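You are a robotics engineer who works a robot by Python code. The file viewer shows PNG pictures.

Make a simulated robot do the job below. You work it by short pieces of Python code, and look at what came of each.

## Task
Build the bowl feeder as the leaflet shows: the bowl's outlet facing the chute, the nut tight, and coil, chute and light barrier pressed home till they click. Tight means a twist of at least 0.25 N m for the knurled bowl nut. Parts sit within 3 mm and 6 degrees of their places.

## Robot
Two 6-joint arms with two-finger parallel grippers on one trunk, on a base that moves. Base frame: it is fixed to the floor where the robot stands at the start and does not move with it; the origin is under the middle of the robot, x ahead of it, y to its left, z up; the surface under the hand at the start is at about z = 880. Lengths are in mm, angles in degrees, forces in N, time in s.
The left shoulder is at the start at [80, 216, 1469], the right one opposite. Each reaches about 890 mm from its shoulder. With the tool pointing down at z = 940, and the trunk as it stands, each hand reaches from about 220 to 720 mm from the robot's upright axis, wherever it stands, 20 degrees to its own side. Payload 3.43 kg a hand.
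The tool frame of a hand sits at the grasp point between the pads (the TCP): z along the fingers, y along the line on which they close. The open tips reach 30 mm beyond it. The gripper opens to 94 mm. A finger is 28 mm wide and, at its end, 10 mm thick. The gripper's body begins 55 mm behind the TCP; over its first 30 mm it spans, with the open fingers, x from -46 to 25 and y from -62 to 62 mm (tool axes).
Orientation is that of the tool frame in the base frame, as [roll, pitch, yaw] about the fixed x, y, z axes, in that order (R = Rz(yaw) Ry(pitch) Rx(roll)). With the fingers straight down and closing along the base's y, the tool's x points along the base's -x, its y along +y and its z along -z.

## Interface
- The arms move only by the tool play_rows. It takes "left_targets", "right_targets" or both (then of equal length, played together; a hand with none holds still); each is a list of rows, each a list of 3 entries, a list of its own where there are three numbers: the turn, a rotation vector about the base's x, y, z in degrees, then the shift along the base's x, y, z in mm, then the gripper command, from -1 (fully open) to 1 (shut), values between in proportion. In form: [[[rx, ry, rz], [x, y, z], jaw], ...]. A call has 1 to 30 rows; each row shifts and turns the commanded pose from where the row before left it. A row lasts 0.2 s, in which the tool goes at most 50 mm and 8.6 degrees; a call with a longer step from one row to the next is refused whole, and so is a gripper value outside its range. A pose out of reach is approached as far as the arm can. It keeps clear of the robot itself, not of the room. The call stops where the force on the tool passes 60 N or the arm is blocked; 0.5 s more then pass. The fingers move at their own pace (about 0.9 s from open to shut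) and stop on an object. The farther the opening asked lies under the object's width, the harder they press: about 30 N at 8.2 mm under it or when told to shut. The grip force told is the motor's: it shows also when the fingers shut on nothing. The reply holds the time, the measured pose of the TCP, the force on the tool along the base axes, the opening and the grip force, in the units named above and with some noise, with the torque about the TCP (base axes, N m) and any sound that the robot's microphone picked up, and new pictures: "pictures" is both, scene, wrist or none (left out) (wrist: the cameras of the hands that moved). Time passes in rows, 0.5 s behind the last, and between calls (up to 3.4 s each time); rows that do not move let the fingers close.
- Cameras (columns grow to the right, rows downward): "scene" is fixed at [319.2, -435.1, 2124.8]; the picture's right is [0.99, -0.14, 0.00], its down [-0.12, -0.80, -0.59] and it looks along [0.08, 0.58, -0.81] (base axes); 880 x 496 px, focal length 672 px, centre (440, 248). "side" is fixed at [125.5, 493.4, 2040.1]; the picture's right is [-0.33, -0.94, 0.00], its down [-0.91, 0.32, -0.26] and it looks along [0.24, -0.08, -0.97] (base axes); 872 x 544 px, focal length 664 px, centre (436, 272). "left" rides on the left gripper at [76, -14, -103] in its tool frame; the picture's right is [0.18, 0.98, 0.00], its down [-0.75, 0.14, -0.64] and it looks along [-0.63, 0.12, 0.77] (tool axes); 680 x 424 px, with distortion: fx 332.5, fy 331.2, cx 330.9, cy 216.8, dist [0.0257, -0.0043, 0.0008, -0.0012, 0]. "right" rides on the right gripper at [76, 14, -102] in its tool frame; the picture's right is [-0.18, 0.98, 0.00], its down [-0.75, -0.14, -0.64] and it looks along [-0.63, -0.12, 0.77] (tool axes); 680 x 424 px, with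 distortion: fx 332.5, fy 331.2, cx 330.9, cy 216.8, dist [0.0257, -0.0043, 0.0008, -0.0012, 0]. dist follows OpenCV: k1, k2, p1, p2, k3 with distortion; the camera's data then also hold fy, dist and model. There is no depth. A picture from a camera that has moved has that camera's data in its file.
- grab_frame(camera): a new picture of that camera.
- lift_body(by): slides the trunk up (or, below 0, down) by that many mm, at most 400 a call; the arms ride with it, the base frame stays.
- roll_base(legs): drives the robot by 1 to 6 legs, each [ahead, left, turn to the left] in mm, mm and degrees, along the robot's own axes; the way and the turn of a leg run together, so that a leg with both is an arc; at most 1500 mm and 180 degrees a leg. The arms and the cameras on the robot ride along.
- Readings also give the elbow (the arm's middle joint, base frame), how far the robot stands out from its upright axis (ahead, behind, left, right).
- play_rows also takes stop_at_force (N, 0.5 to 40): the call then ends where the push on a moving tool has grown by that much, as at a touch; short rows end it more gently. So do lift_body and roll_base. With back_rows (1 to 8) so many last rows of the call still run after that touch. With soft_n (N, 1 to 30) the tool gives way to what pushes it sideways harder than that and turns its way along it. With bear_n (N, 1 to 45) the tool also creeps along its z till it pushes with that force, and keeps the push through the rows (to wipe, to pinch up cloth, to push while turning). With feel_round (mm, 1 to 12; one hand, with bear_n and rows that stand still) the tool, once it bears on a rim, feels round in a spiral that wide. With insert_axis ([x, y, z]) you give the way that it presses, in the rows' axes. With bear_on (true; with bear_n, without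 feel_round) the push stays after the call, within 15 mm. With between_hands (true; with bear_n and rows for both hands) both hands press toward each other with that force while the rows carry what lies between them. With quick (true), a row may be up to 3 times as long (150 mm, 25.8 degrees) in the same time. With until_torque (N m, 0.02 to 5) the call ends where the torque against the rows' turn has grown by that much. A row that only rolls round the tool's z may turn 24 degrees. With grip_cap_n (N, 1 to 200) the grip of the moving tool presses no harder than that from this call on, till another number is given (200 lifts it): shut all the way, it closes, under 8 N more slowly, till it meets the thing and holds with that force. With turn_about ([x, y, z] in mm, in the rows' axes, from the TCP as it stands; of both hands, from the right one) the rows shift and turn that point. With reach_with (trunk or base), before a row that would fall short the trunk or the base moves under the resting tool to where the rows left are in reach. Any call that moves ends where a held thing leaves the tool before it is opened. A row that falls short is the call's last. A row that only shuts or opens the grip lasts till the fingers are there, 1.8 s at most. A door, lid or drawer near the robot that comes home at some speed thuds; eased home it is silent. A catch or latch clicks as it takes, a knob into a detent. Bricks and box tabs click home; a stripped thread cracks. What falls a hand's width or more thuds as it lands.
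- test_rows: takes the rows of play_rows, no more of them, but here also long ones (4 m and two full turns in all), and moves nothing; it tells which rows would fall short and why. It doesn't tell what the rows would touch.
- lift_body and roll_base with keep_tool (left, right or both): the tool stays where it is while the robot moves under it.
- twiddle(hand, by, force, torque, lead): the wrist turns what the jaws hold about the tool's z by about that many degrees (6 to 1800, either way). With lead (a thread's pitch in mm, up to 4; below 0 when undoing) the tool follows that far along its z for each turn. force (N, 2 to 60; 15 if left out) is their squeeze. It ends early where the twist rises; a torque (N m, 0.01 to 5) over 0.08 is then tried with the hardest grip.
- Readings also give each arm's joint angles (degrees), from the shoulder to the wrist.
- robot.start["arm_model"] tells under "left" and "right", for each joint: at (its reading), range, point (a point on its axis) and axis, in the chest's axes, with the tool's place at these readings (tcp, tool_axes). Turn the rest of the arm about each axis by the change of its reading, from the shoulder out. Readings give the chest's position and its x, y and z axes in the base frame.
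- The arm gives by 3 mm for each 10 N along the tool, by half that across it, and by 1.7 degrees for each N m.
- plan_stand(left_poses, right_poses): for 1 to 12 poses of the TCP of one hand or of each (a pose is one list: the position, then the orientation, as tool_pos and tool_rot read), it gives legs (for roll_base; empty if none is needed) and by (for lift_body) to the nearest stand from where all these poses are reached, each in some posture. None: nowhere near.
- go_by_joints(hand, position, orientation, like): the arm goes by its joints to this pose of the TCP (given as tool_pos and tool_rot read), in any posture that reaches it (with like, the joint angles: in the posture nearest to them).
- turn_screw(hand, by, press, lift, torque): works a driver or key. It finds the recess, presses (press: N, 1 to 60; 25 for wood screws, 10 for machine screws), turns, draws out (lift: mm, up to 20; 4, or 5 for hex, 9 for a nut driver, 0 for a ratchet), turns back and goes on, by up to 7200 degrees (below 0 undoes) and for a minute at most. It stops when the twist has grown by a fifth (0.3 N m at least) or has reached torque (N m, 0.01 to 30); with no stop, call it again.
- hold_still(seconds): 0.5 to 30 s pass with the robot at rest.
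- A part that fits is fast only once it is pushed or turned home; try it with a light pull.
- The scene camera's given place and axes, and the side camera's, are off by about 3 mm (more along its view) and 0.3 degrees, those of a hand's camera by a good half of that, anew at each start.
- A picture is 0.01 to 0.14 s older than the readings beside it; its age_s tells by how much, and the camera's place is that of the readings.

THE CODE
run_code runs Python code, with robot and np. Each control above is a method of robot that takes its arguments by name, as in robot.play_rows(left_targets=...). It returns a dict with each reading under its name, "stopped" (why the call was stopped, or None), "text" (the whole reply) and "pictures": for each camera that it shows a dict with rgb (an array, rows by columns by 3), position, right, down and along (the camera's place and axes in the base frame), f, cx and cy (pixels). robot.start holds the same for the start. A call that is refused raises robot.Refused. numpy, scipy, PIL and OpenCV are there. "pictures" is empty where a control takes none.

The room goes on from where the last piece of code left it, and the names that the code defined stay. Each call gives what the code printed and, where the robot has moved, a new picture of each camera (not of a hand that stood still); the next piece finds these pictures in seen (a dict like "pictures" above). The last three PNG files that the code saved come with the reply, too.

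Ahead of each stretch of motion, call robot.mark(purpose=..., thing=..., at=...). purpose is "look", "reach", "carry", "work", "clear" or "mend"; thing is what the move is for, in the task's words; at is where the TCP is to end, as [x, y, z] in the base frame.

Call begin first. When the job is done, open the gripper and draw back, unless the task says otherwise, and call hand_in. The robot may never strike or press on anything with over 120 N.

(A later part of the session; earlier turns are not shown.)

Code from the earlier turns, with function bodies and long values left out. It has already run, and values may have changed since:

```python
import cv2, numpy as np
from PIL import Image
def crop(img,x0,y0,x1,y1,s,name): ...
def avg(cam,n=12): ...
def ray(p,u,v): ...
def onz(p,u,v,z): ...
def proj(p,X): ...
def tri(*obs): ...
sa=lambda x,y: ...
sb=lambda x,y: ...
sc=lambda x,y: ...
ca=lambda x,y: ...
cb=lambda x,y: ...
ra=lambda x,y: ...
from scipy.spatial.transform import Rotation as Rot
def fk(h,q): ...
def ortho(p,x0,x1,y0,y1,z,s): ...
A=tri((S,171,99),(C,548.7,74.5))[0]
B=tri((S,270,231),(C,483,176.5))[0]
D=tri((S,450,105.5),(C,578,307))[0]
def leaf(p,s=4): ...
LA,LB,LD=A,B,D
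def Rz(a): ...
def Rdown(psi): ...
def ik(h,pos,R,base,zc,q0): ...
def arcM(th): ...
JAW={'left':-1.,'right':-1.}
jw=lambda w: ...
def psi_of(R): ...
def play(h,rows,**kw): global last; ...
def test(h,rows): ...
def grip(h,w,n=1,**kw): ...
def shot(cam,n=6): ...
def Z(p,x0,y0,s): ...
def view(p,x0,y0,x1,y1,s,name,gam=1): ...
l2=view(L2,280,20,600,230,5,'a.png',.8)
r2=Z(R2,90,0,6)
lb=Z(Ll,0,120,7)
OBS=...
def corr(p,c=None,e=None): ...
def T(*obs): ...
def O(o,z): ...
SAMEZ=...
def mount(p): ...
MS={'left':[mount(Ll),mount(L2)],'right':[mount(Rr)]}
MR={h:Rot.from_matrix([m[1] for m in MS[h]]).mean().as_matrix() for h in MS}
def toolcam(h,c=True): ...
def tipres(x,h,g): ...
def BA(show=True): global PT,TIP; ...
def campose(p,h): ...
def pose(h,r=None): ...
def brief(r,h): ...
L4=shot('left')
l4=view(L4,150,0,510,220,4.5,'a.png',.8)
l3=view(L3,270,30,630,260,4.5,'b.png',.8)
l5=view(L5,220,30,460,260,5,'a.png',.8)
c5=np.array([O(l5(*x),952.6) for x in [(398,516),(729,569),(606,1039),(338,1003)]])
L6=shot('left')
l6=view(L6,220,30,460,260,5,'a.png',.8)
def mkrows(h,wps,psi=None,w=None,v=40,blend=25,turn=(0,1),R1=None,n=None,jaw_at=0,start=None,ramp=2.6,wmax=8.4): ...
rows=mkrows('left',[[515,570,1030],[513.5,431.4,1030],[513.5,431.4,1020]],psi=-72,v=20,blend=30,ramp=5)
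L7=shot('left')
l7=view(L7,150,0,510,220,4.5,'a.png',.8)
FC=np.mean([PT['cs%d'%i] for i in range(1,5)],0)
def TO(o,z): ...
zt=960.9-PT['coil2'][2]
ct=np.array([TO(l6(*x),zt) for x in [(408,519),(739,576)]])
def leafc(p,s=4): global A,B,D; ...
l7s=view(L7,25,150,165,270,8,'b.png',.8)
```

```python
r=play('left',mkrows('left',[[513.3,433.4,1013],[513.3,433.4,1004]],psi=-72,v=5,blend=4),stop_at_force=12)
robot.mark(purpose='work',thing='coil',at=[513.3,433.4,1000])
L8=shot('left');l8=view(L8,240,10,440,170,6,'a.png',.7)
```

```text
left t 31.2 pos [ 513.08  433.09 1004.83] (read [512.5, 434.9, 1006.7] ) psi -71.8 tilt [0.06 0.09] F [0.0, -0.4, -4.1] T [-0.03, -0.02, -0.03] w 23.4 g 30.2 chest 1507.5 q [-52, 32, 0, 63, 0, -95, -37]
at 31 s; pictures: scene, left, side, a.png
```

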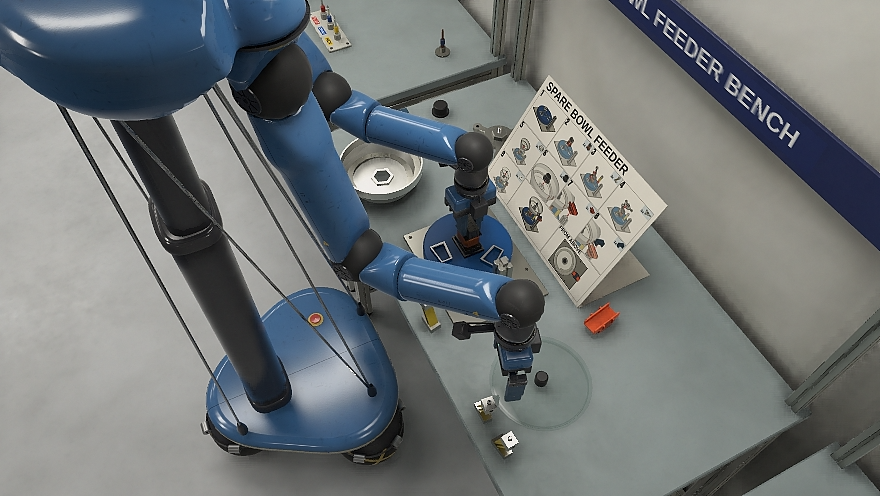

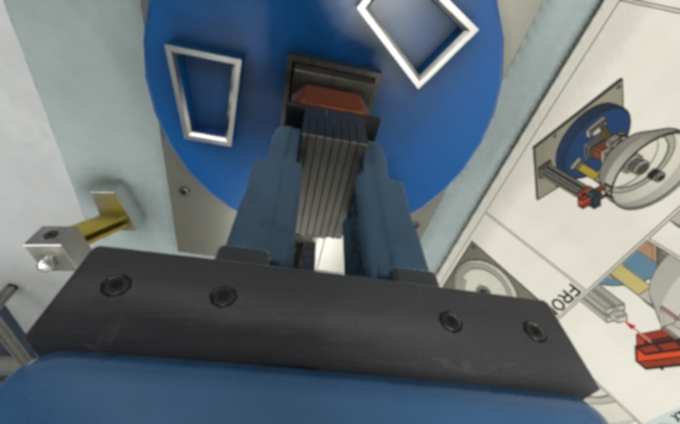

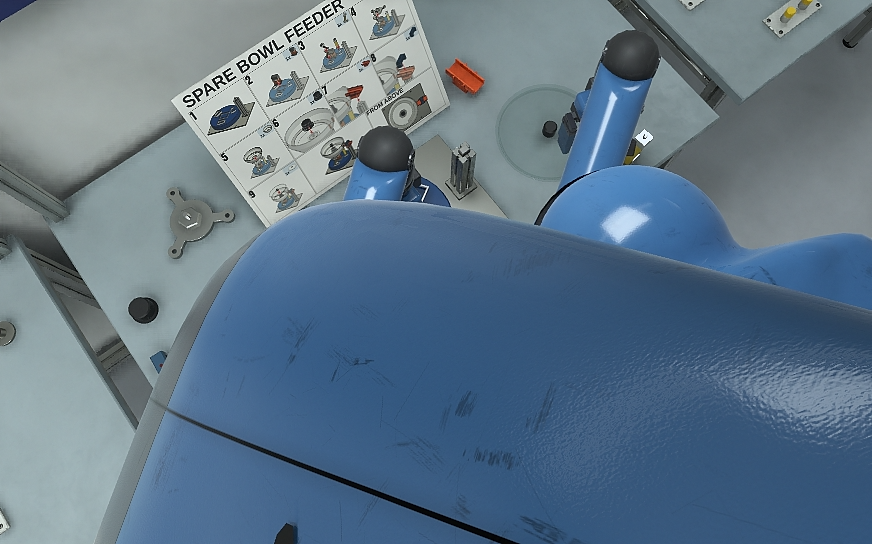

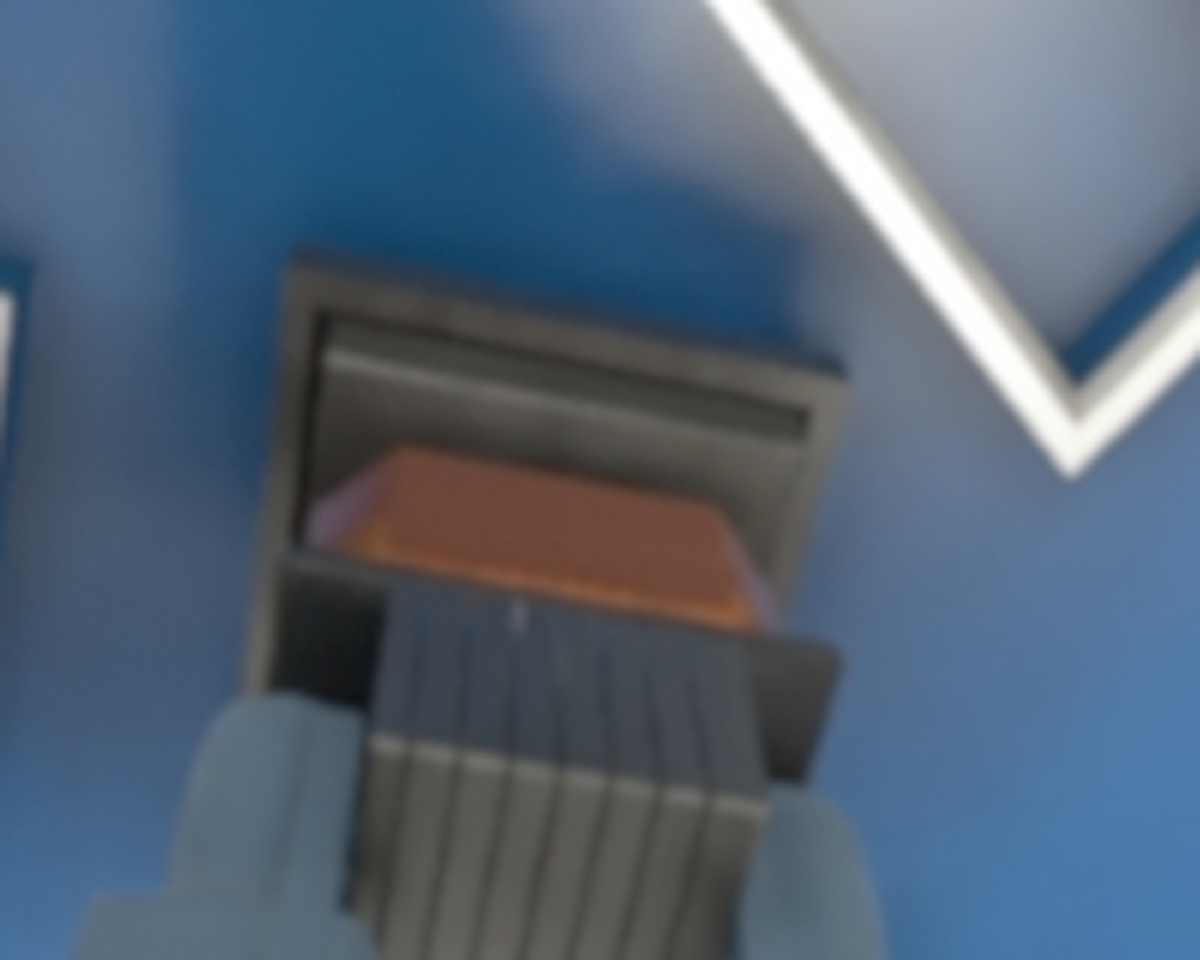

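```python
def down(h,d,n,**kw): return play(h,[[[0,0,0],[0,0,-d],JAW[h]]]*n,**kw)
r=down('left',1.6,11,stop_at_force=28)
print([l for l in r['text'].split('\n') if not l.startswith(('left_','right_','chest','trunk','robot','stands'))])
L9=shot('left');l9=view(L9,240,10,440,170,4,'a.png',.7)
```

```text
left t 33.6 pos [ 513.52  433.24 1000.28] (read [513.6, 431.9, 1002.3] ) psi -71.8 tilt [ 0.28 -0.09] F [-2.2, 1.6, 19.1] T [0.1, 0.28, 0.0] w 23.4 g 29.8 chest 1507.2 q [-52, 32, 0, 61, 0, -94, -37]
   STOP: None {'heard': 'snap'}
['time: 33.6', "left joints allow a turn about the tool's z of: [130.0, -210.0]", 'heard: snap']
at 34 s; pictures: scene, left, side, a.png
```

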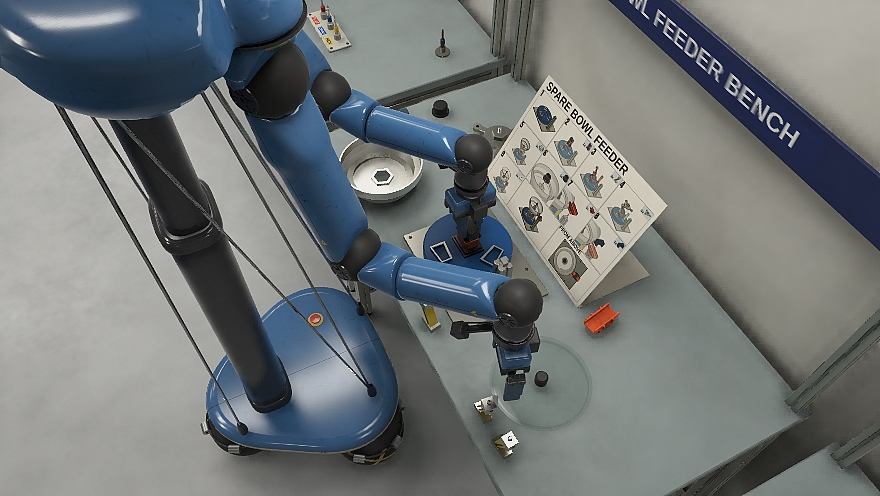

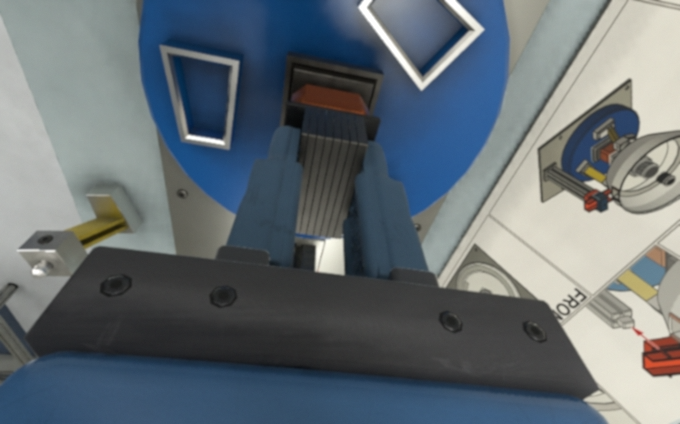

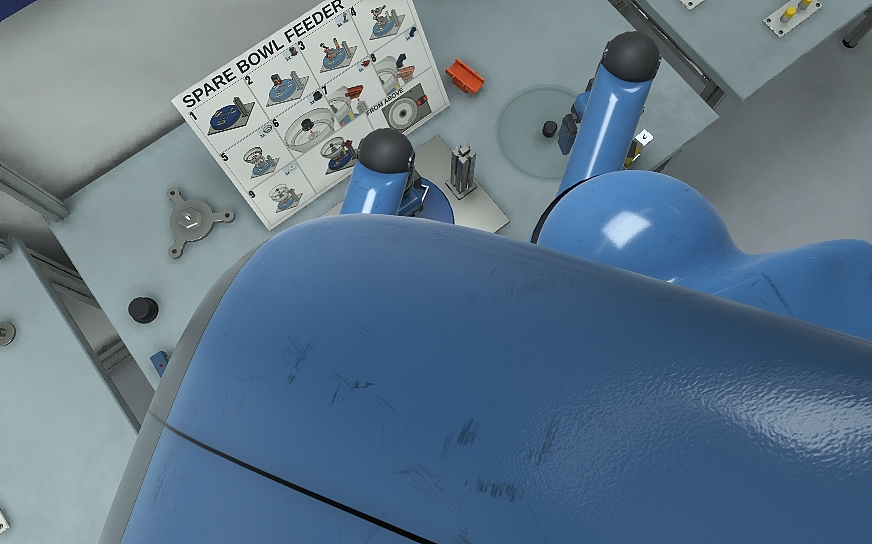

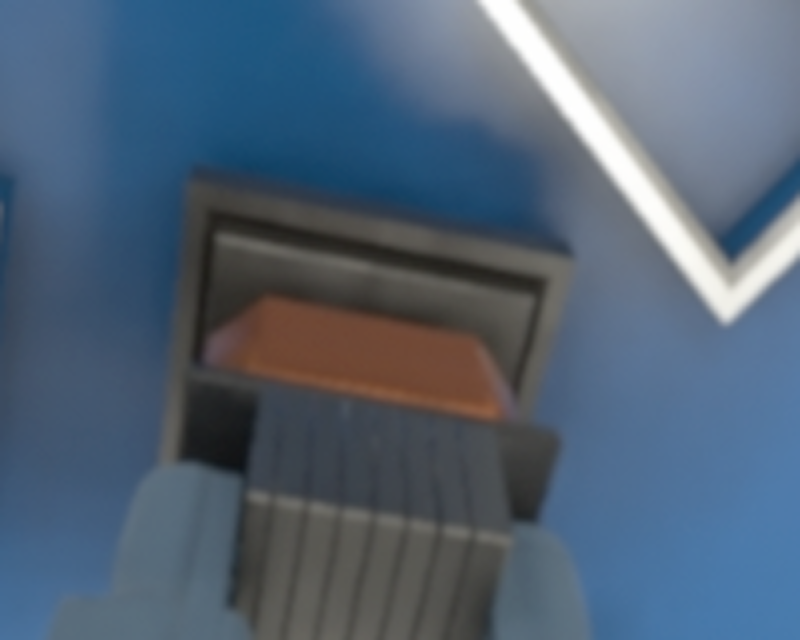

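```python
r=play('left',[[[0,0,0],[0,0,d],1] for d in (3,5,4,2.5,1.5,0,0)])
L10=shot('left');l10=view(L10,240,10,440,170,4,'a.png',.7)
l10s=view(L10,10,165,160,295,8,'b.png',.8)
```

```text
left t 35.1 pos [ 513.52  433.25 1000.28] (read [513.6, 431.9, 1002.3] ) psi -71.8 tilt [ 0.28 -0.08] F [2.46, -4.47, -11.73] T [-0.19, -0.11, 0.0] w 23.4 g 30.0 chest 1507.5 q [-52, 32, 0, 63, 0, -94, -37]
at 35 s; pictures: scene, right, side, a.png, b.png
```

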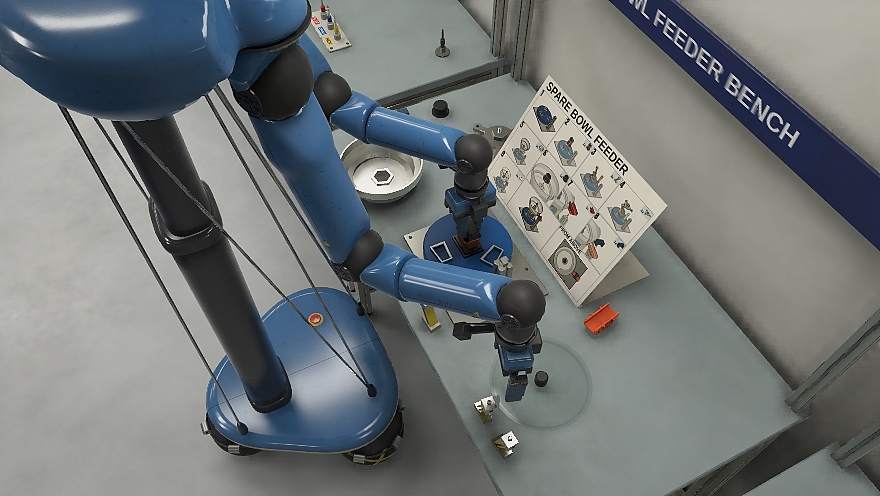

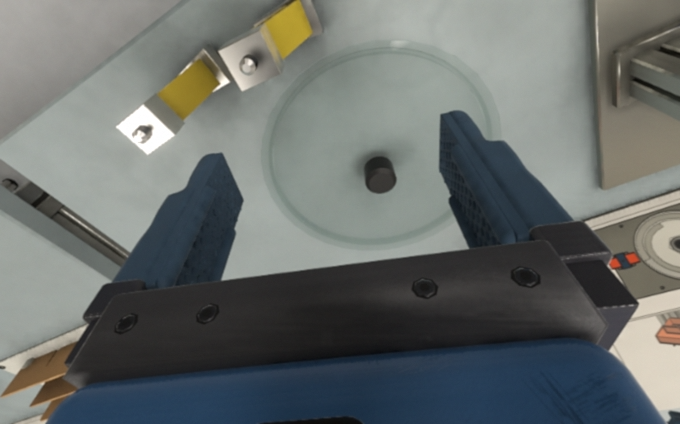

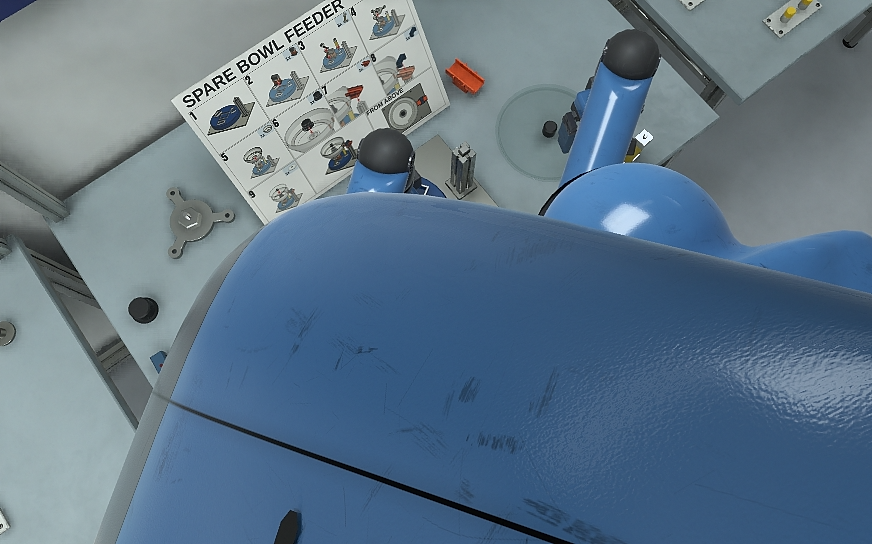

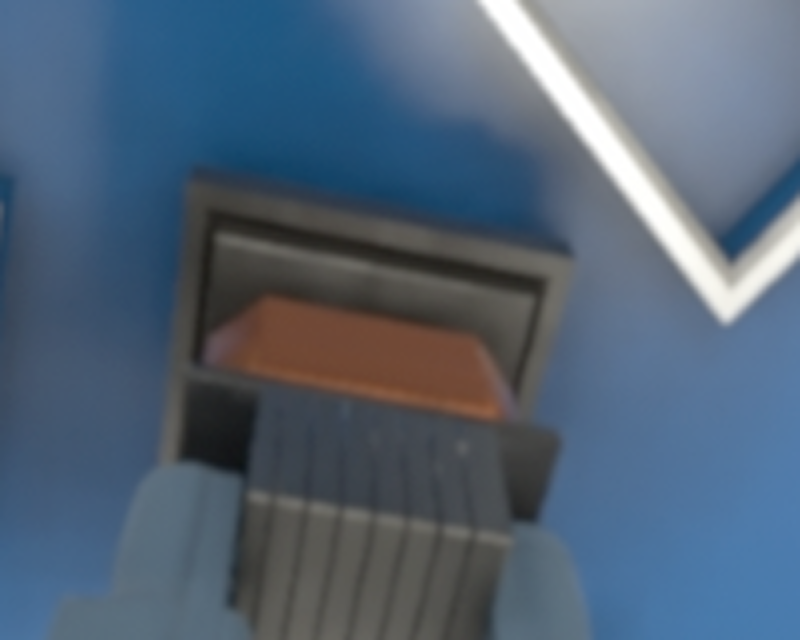

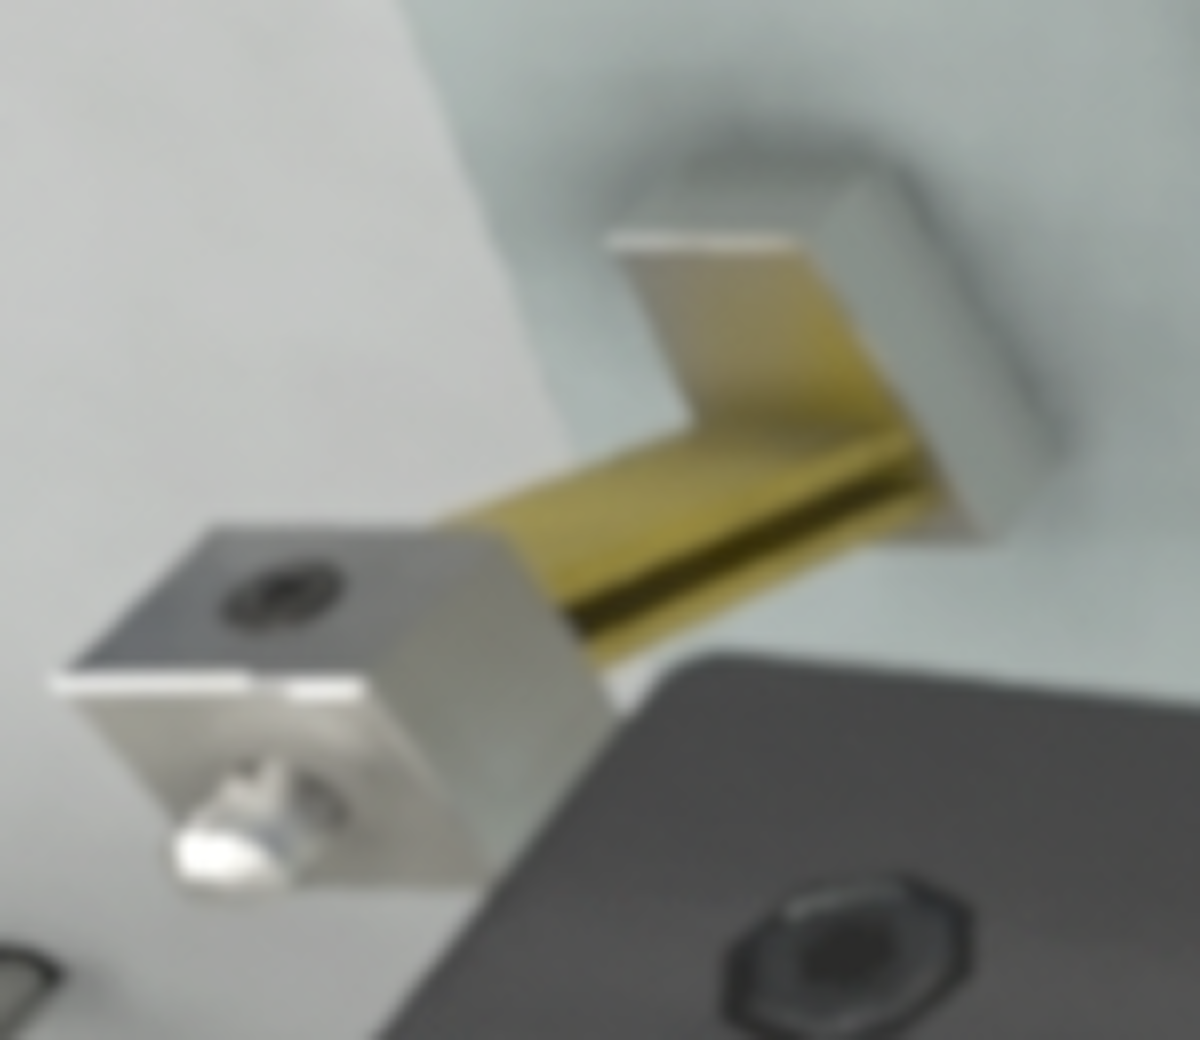

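```python
OBS['spr1c']+=[l7s(98,603),l10s(45,683)];OBS['spr1b']+=[l7s(400,609),l10s(366,690)]
OBS['f1n1']=[lb(460,234),l7s(596,225),l10s(604,240)];OBS['f1n2']=[lb(604,387),l7s(790,229),l10s(803,243)]
OBS['f1w2']=[l7s(955,535),l10s(985,543),ca(305,803)];OBS['f1w1']=[lb(100,310),ca(250,838),sa(1090,697)]
SAMEZ.append(['f1n1','f1n2','f1w1','f1w2'])
OBS['h1b']=[lb(145,478),l7s(248,468),l10s(212,524)]
OBS['B2'].append(l10(727,326));OBS['cs1'].append(l10(576,258));OBS['cs4'].append(l10(187,180))
OBS['hx1']=[l2(1030,570),l3(1055,628)];OBS['hx2']=[l2(1193,565),l3(1228,624)];OBS['hx3']=[l2(926,690),l3(937,750)]
BA(['spr1a','spr1b','spr1c','spr1d','f1n1','f1n2','f1w1','f1w2','h1b','hx1','hx2','hx3'])
ang=lambda v: np.degrees(np.arctan2(v[1],v[0]))
def sq(P4):
    P4=np.array(P4);c=P4.mean(0);z=np.sum([(complex(*(p-c)[:2]))**4 for p in P4]);return c,(np.degrees(np.angle(z))/4+45)%90,np.mean([np.linalg.norm(p-c) for p in P4])*2**.5
for n_ in (['spr1a','spr1b','spr1c','spr1d'],['s2a','s2b','s2c','s2d'],['s3a','s3b','s3c','s3d']): print(sq([PT[k] for k in n_]))
h1,a1,_=sq([PT[k] for k in ['spr1a','spr1b','spr1c','spr1d']])
for k in ['f1n1','f1n2','f1w1','f1w2']: print(k,Rz(a1+90).T@(PT[k]-h1))
FC=np.mean([PT['cs%d'%i] for i in range(1,5)],0);print(FC)
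for s_,a_ in (('A',48),('B',168),('C',-72)):
    print(s_,[ (Rz(a_).T@(PT[k]-FC))[:2] for k in PT if k[0]==s_ and len(k)==2])
SP=np.mean([PT[k] for k in ('sphole','sphole2','sphole3')],0);print(SP,[ (round(ang(PT[k]-SP),1),round(np.linalg.norm(PT[k]-SP),1)) for k in ('sphole','sphole2','sphole3')])
for o in (l3(1025,584),l3(906,697),l3(1183,578),l2(1008,537),l2(902,656)):
    v=O(o,SP[2])-SP;print('hex base',ang(v),np.linalg.norm(v))
for k in('hx1','hx2','hx3'): v=PT[k]-SP;print(ang(v),np.linalg.norm(v[:2]),v[2])
```

```text
scene [ 2.   -0.19  1.54  0.05  0.13 -0.25] side [-1.53 -0.93  1.57  0.03 -0.07  0.06] left [ 1.48 -1.52  2.1  -0.03  0.33 -0.04] right [-0.38  0.01 -1.13  0.02 -0.04  0.05] tip [29.5  47.82 13.66]
spr1a [415.98 273.72 958.26]; spr1b [405.64 294.82 958.27]; spr1c [385.54 284.8  958.27]; spr1d [396.67 263.88 958.23]; f1n1 [390.51 280.7  894.53]; f1n2 [406.75 289.27 894.54]; f1w1 [406.2  244.09 894.53]; f1w2 [427.61 255.76 894.53]; h1b [386.   284.77 940.87]; hx1 [636.48 794.87 901.94]; hx2 [654.28 807.14 901.29]; hx3 [636.19 775.43 905.87]; 
(array([400.96, 279.3 , 958.26]), np.float64(26.900462326188283), np.float64(22.843888456098874))
(array([486.31,  42.25, 958.25]), np.float64(11.73130820626006), np.float64(22.889027639481387))
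(array([510.26, -30.05, 958.27]), np.float64(21.879752688764327), np.float64(23.37423702294728))
f1n1 [  5.97   8.68 -63.73]
f1n2 [  6.27  -9.68 -63.72]
f1w1 [-33.77  11.26 -63.73]
f1w2 [-33.06 -13.12 -63.73]
[513.77 431.97 925.91]
A [array([ 25.15, -51.47]), array([ 25.  , -76.76]), array([-23.94, -46.11])]
B [array([-24.56, -82.17]), array([-24.88, -46.08]), array([ 25.33, -50.82]), array([ 25.26, -76.7 ])]
C [array([-24.59, -45.44]), array([ 24.87, -50.35]), array([ 25.08, -77.2 ]), array([-24.27, -81.79])]
[656.51 786.21 888.43] [(np.float64(138.1), np.float64(65.7)), (np.float64(18.3), np.float64(66.2)), (np.float64(-102.1), np.float64(66.1))]
hex base 153.79664590969494 19.375251916222535
hex base -142.35815745308366 20.270262124426377
hex base 92.97228113471553 20.662531175374934
hex base 153.91921700943718 19.339908324885524
hex base -140.7316432595879 19.7935289505873
156.62362540288623 21.82668774799237 13.513781840135948
96.09965616754677 21.05512049532261 12.864772304857524
-152.05535011044427 23.00256913739391 17.443988914717693
at 35 s; pictures: none, as the robot has not moved
```

```python
robot.mark(purpose='clear',thing='coil',at=[654,785,990])
r=play('left',[[[0,0,0],[0,0,-4],1],[[0,0,0],[0,0,-1],jw(56)],[[0,0,0],[0,0,0],jw(56)]])
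p0=pose('left')[0]
rows=mkrows('left',[[p0[0],p0[1],1045],[560,720,1035],[654,785,990]],psi=35,v=45,blend=25,turn=(.08,1))
print(robot.test_rows(left_targets=rows)['text'])
r=play('left',rows)
L11=shot('left')
robot.mark(purpose='reach',thing='leaf spring',at=[510.3,-30,960])
rows=mkrows('right',[[510.3,-30,1025],[510.3,-30,960]],psi=-68,w=46,v=25,blend=18,turn=(0,.68))
print(robot.test_rows(right_targets=rows)['text'])
r=play('right',rows)
R3=shot('right');r3=view(R3,200,0,480,230,5,'a.png',.8)
l11=view(L11,170,10,490,230,4.5,'b.png',1)
```

```text
left t 36.1 pos [510.59 435.62 999.08] (read [511.7, 434.4, 1000.0] ) psi -71.9 tilt [ 0.12 -0.09] F [0.2, -0.8, 0.1] T [0.0, 0.0, 0.0] w 56.1 g 0.2 chest 1507.1 q [-52, 32, 0, 63, 0, -94, -37]
every row is in reach
left t 40.0 pos [656.95 783.11 991.51] (read [657.3, 783.1, 991.4] ) psi 35.1 tilt [-0.02  0.03] F [0.6, 0.0, 0.3] T [0.02, 0.0, -0.03] w 56.1 g 0.0 chest 1507.1 q [-14, 45, 0, 37, 0, -82, 31]
every row is in reach
right t 43.3 pos [512.13 -28.35 957.87] (read [510.7, -29.8, 958.4] ) psi -67.7 tilt [-0.32  0.11] F [0.4, 0.3, -0.6] T [0.01, -0.03, -0.01] w 45.7 g 0.1 chest 1507.1 q [67, 20, 0, 74, 0, -94, 18]
at 43 s; pictures: scene, right, left, side, a.png, b.png
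```

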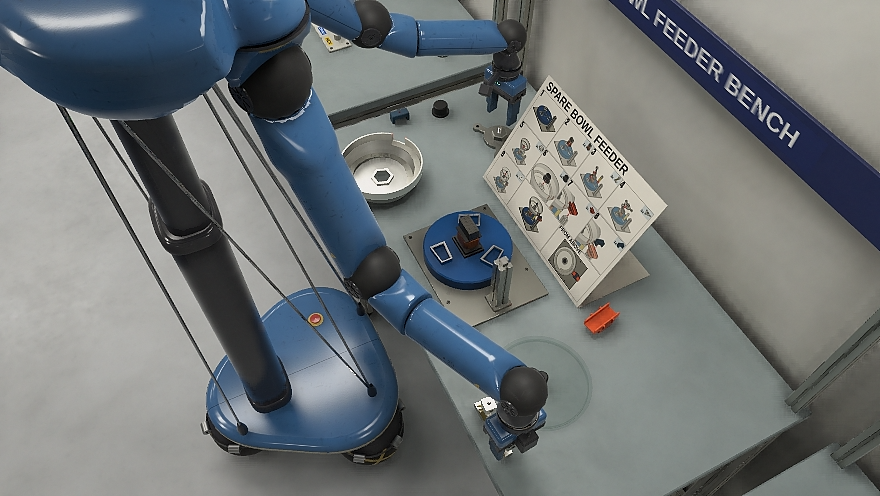

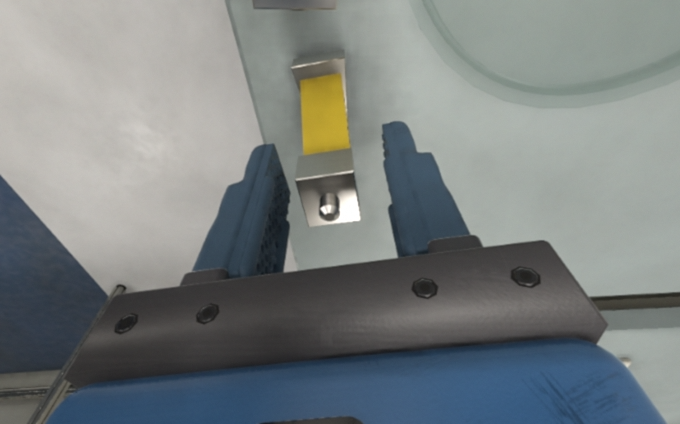

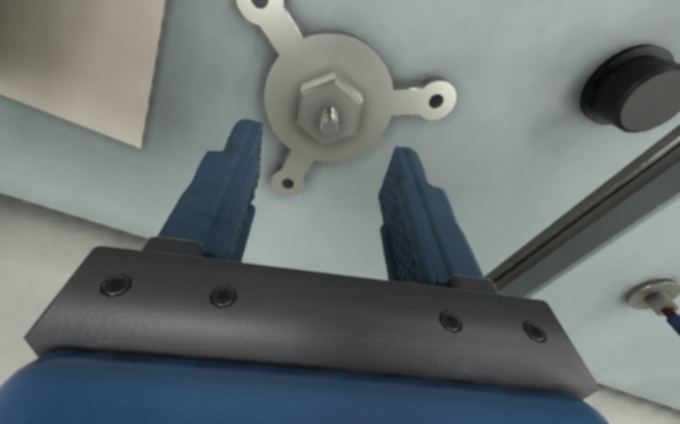

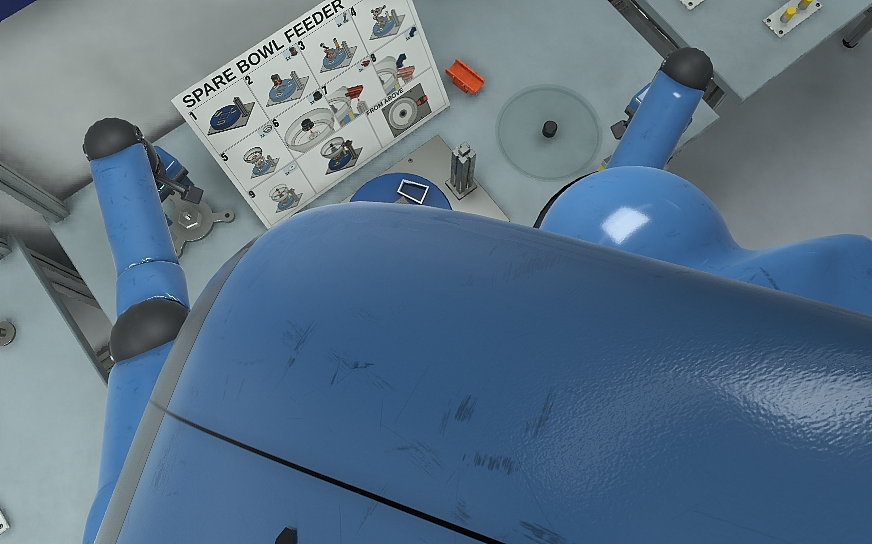

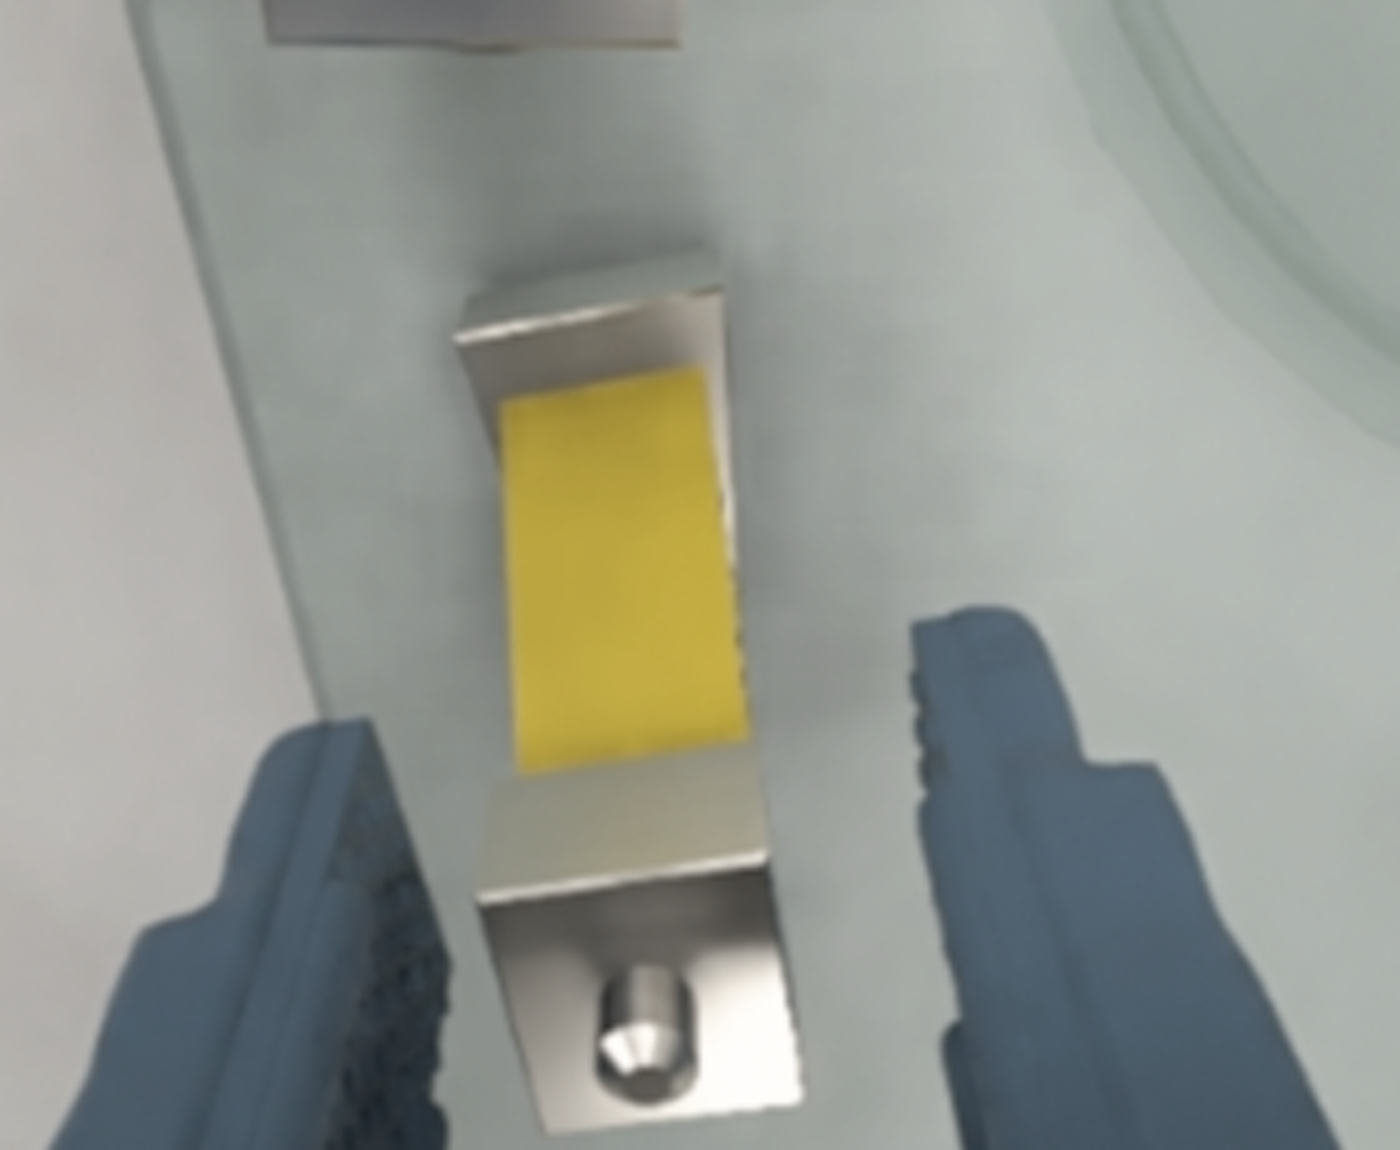

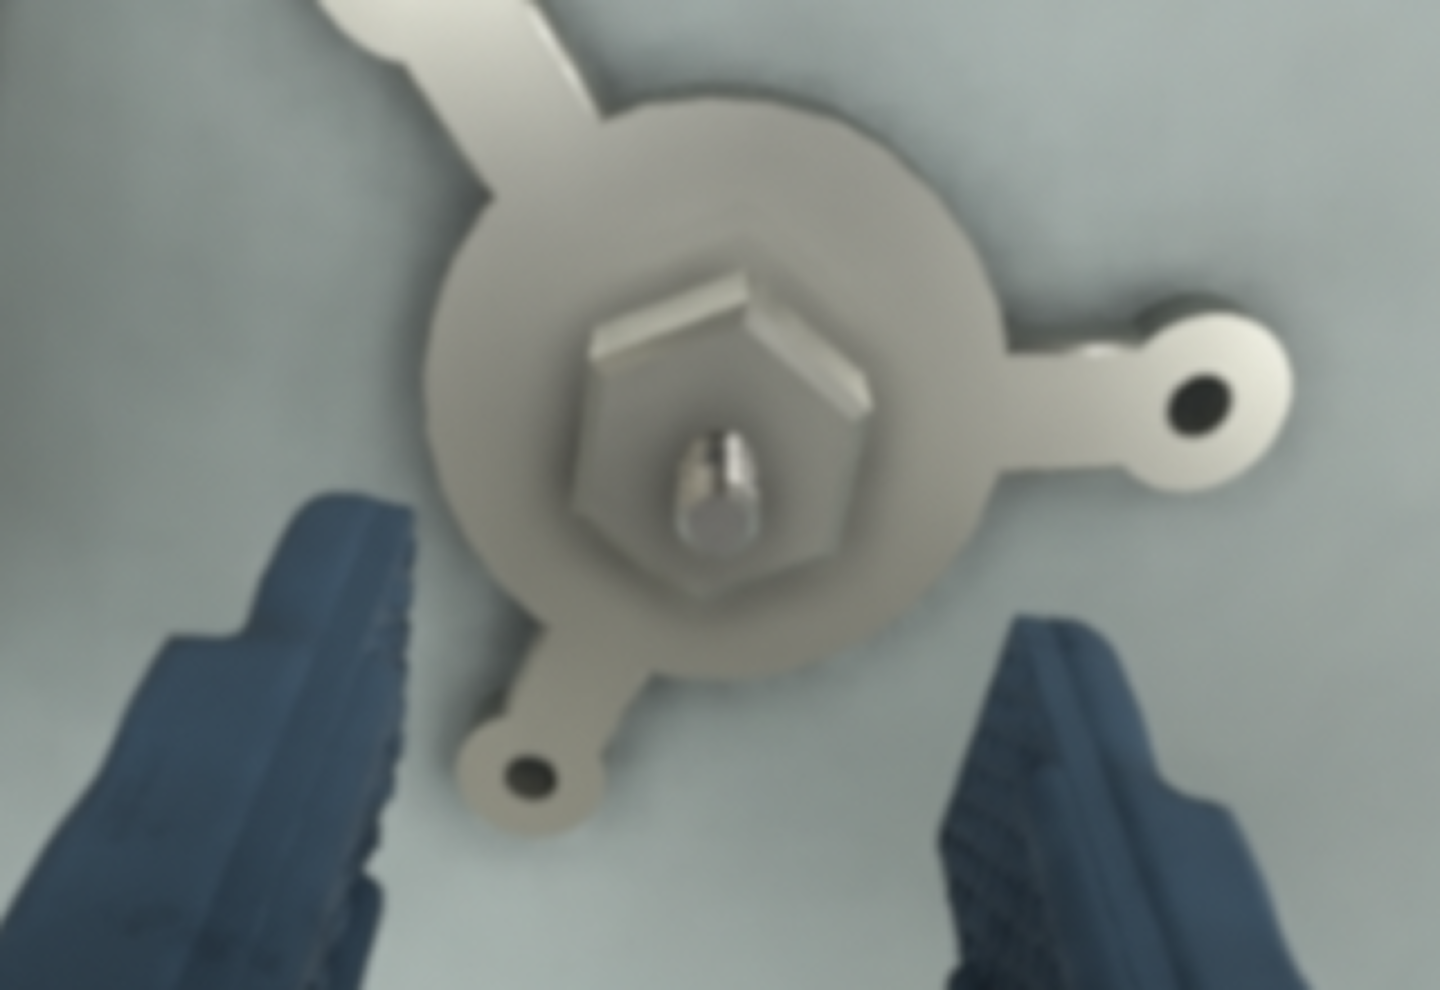

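```python
OBS['s3b'].append(r3(475,900));OBS['s3c'].append(r3(770,857));OBS['s3d'].append(r3(804,1103));OBS['s3a'].append(r3(544,1135))
OBS['s2a'].append(r3(268,44));OBS['s2d'].append(r3(681,47))
OBS['f3w1']=[r3(454,339),ra(682,297),r2(676,305)];OBS['f3w2']=[r3(725,288),r2(841,503)];SAMEZ[-1]+=['f3w1','f3w2']
OBS['sphole'].append(l11(1199,405));OBS['sphole2'].append(l11(530,778));OBS['stud'].append(l11(716,524))
for k in ('hx1','hx2','hx3'): OBS.pop(k)
BA(['s3a','s3b','s3c','s3d','f3w1','f3w2','sphole','sphole2','sphole3','stud'])
for n_ in (['spr1a','spr1b','spr1c','spr1d'],['s2a','s2b','s2c','s2d'],['s3a','s3b','s3c','s3d']): print(sq([PT[k] for k in n_]))
t,R=R3['tool']
for k in ['s3a','s3b','s3c','s3d','f3w1','f3w2']: print(k,R.T@(PT[k]-t))
for h in MS: print(h,len(MS[h]),np.mean(np.unique(np.round([m[0] for m in MS[h]],1),axis=0),0),np.degrees((Rot.from_matrix([m[1] for m in MS[h]]).mean()*Rot.from_matrix(MR[h]).inv()).as_rotvec()))
```

```text
scene [ 2.29 -0.5   2.19  0.04  0.13 -0.26] side [-1.19 -1.03  2.33  0.04 -0.09  0.06] left [ 1.51 -1.5   2.34 -0.04  0.36 -0.01] right [-0.64  0.08 -0.5  -0.    0.05  0.09] tip [29.22 47.61 13.6 ]
s3a [505.06 -44.8  958.02]; s3b [496.08 -22.4  958.01]; s3c [516.39 -14.21 958.08]; s3d [525.22 -36.9  958.06]; f3w1 [486.04  -2.8  894.3 ]; f3w2 [510.03   6.78 894.3 ]; sphole [607.69 830.01 888.53]; sphole2 [719.54 806.86 888.5 ]; sphole3 [642.77 721.53 888.5 ]; stud [657.19 786.47 917.15]; 
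(array([401.27, 279.42, 958.06]), np.float64(26.972040156226203), np.float64(22.82012036144061))
(array([486.74,  42.5 , 958.07]), np.float64(11.71479349242371), np.float64(22.781167027580093))
(array([510.69, -29.58, 958.04]), np.float64(21.628978585155423), np.float64(23.042865145960782))
s3a [-12.53 -12.79  -0.14]
s3b [ 11.6  -12.59  -0.04]
s3c [11.47  9.31 -0.21]
s3d [-12.88   8.86  -0.28]
f3w1 [ 33.3  -14.15  63.76]
f3w2 [33.05 11.69 63.64]
left 31 [  76.29  -13.88 -102.75] [0.01 0.04 0.01]
right 4 [  76.23   14.93 -102.67] [0.04 0.09 0.13]
at 43 s; pictures: none, as the robot has not moved
```

```python
r=play('right',[[[0,0,0],[-1.6,-.7,0],jw(34)],[[0,0,0],[0,0,0],1]])
R4=shot('right');zp=R4['tool'][0][2]
FC=np.mean([PT['cs%d'%i] for i in range(1,5)],0)
def seatpos(a,d): return (FC+Rz(a)@[.3+d,-64.1,0])[:2]
tA=seatpos(48,13.2);print(tA)
robot.mark(purpose='carry',thing='leaf spring',at=[*tA,zp+40])
p0=R4['tool'][0]
rows=mkrows('right',[[p0[0],p0[1],990],[585,30,1022],[635,350,1026],[*tA,1026],[*tA,zp+59]],psi=48,v=32,blend=30,turn=(.1,.85),ramp=4)
print(len(rows),robot.test_rows(right_targets=rows)['text'])
r=play('right',rows)
R5=shot('right');r5=view(R5,200,0,480,230,5,'a.png',.8)
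```

```text
right t 44.4 pos [511.42 -30.74 959.48] (read [509.0, -30.5, 960.2] ) psi -68.0 tilt [-0.09 -0.  ] F [-0.3, 0.5, 1.0] T [-0.01, 0.05, 0.0] w 26.1 g 30.0 chest 1507.1 q [67, 20, 0, 74, 0, -94, 19]
[570.67 399.14]
23 every row is in reach
right t 49.5 pos [ 567.58  397.   1018.5 ] (read [568.2, 397.1, 1017.1] ) psi 48.3 tilt [0.24 0.3 ] F [-0.6, 0.5, -2.3] T [0.03, 0.0, -0.03] w 26.1 g 30.1 chest 1507.1 q [8, 4, 0, 106, 0, -110, -38]
at 49 s; pictures: scene, right, side, a.png
```

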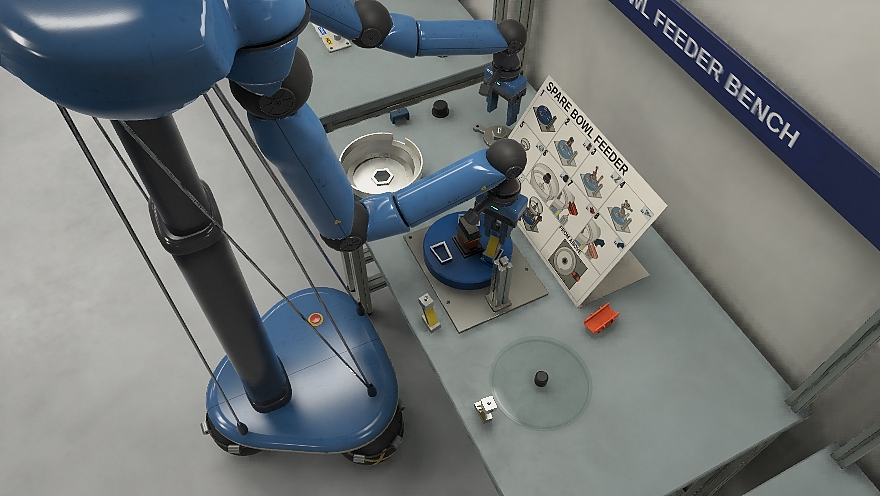

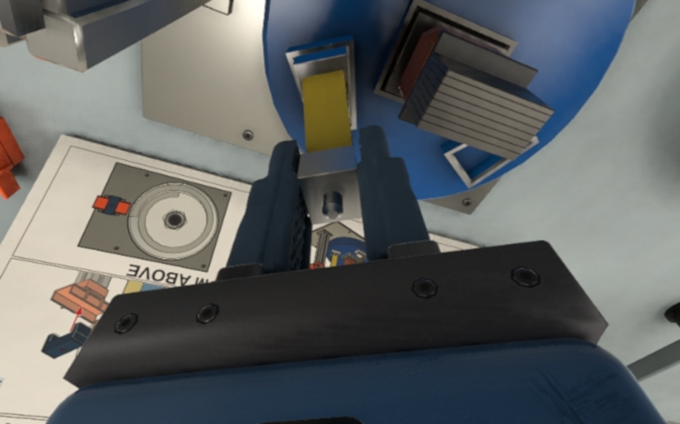

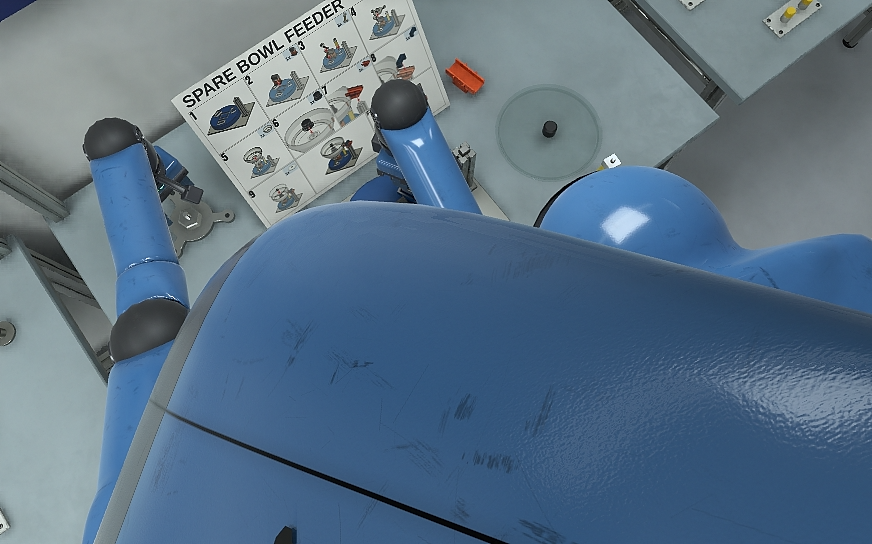

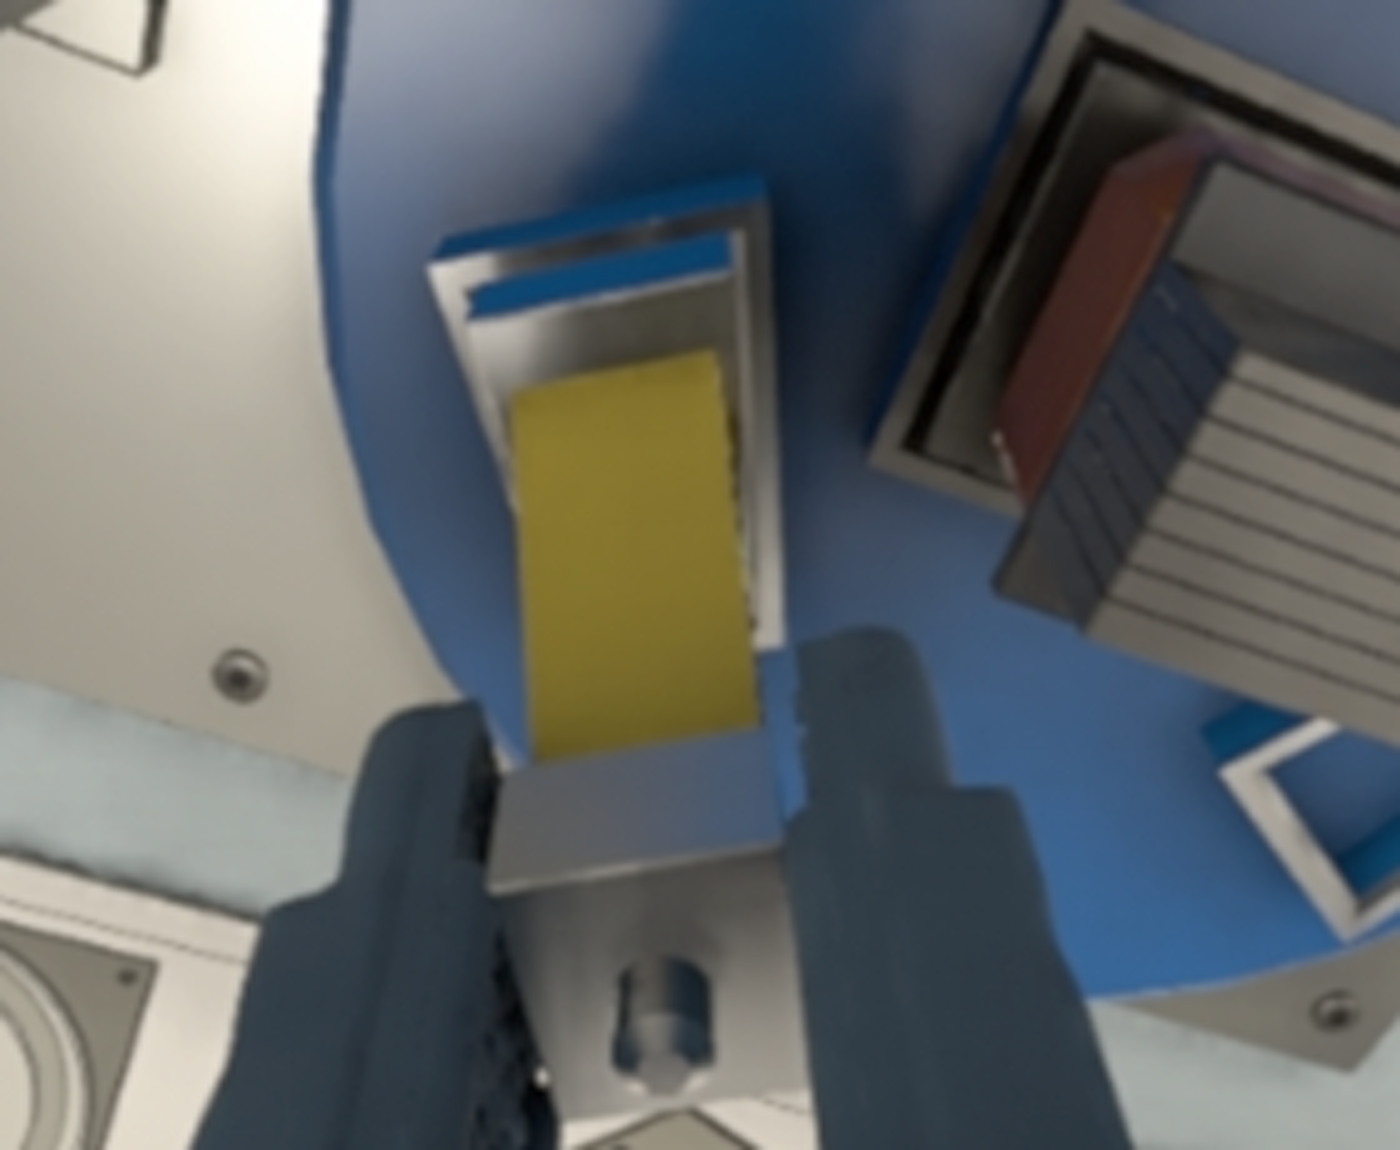

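```python
OBS['A3'].append(r5(771,197));OBS['A4']=[r5(425,266),sa(646,382)];SAMEZ[3].append('A4');OBS['A1'].append(r5(784,647))
OBS['scr2'].append(r5(240,675));OBS['scr1'].append(r5(1336,1012));OBS['cs2'].append(r5(869,463))
BA(['A1','A2','A3','A4','cs2'])
FC=np.mean([PT['cs%d'%i] for i in range(1,5)],0);print(FC)
for s_,a_ in (('A',48),('B',168),('C',-72)):
    print(s_,[ (Rz(a_).T@(PT[k]-FC))[:2] for k in PT if k[0]==s_ and len(k)==2])
def springfix(p,f1,f2,s1,s2,zp,wide=True):
    t,R=p['tool'];zf=t[2]-zp+PT['f3w1'][2];F=np.array([O(f1,zf),O(f2,zf)]);Sx=np.array([O(s1,PT['A1'][2]),O(s2,PT['A1'][2])])
    d=-R[:,0];err=Sx.mean(0)+d*4.8-F.mean(0)
    print('foot w',np.linalg.norm(F[1]-F[0]),'seat w',np.linalg.norm(Sx[1]-Sx[0]),'angles',ang(F[1]-F[0]),ang(Sx[1]-Sx[0]),'err',err[:2],'-> target',(t+err)[:2])
    return (t+err)[:2]
tg=springfix(R5,r5(466,322),r5(735,270),r5(425,266),r5(771,197),zp)
r5p=view(R5,0,0,240,380,3.5,'a.png',.8)
```

```text
scene [ 2.48 -0.44  2.35  0.04  0.12 -0.25] side [-1.24 -1.13  2.5   0.03 -0.09  0.06] left [ 1.49 -1.53  2.48 -0.03  0.36 -0.01] right [-0.59 -0.07 -0.31 -0.04  0.02  0.1 ] tip [29.28 47.57 13.59]
A1 [568.67 416.5  930.4 ]; A2 [587.71 399.27 930.42]; A3 [531.82 383.31 930.43]; A4 [559.   358.78 930.41]; cs2 [546.53 410.99 925.85]; 
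[514.02 432.1  925.84]
A [array([ 24.97, -51.05]), array([ 24.91, -76.73]), array([-24.35, -45.87]), array([-24.39, -82.48])]
B [array([-24.5 , -81.97]), array([-24.82, -45.91]), array([ 25.35, -50.71]), array([ 25.29, -76.57])]
C [array([-24.49, -45.49]), array([ 24.9 , -50.39]), array([ 25.11, -77.2 ]), array([-24.17, -81.78])]
foot w 25.690120086258684 seat w 36.6760545337771 angles 137.89366863226695 137.97126406561023 err [3.62 2.84] -> target [571.2  399.84]
at 49 s; pictures: a.png
```

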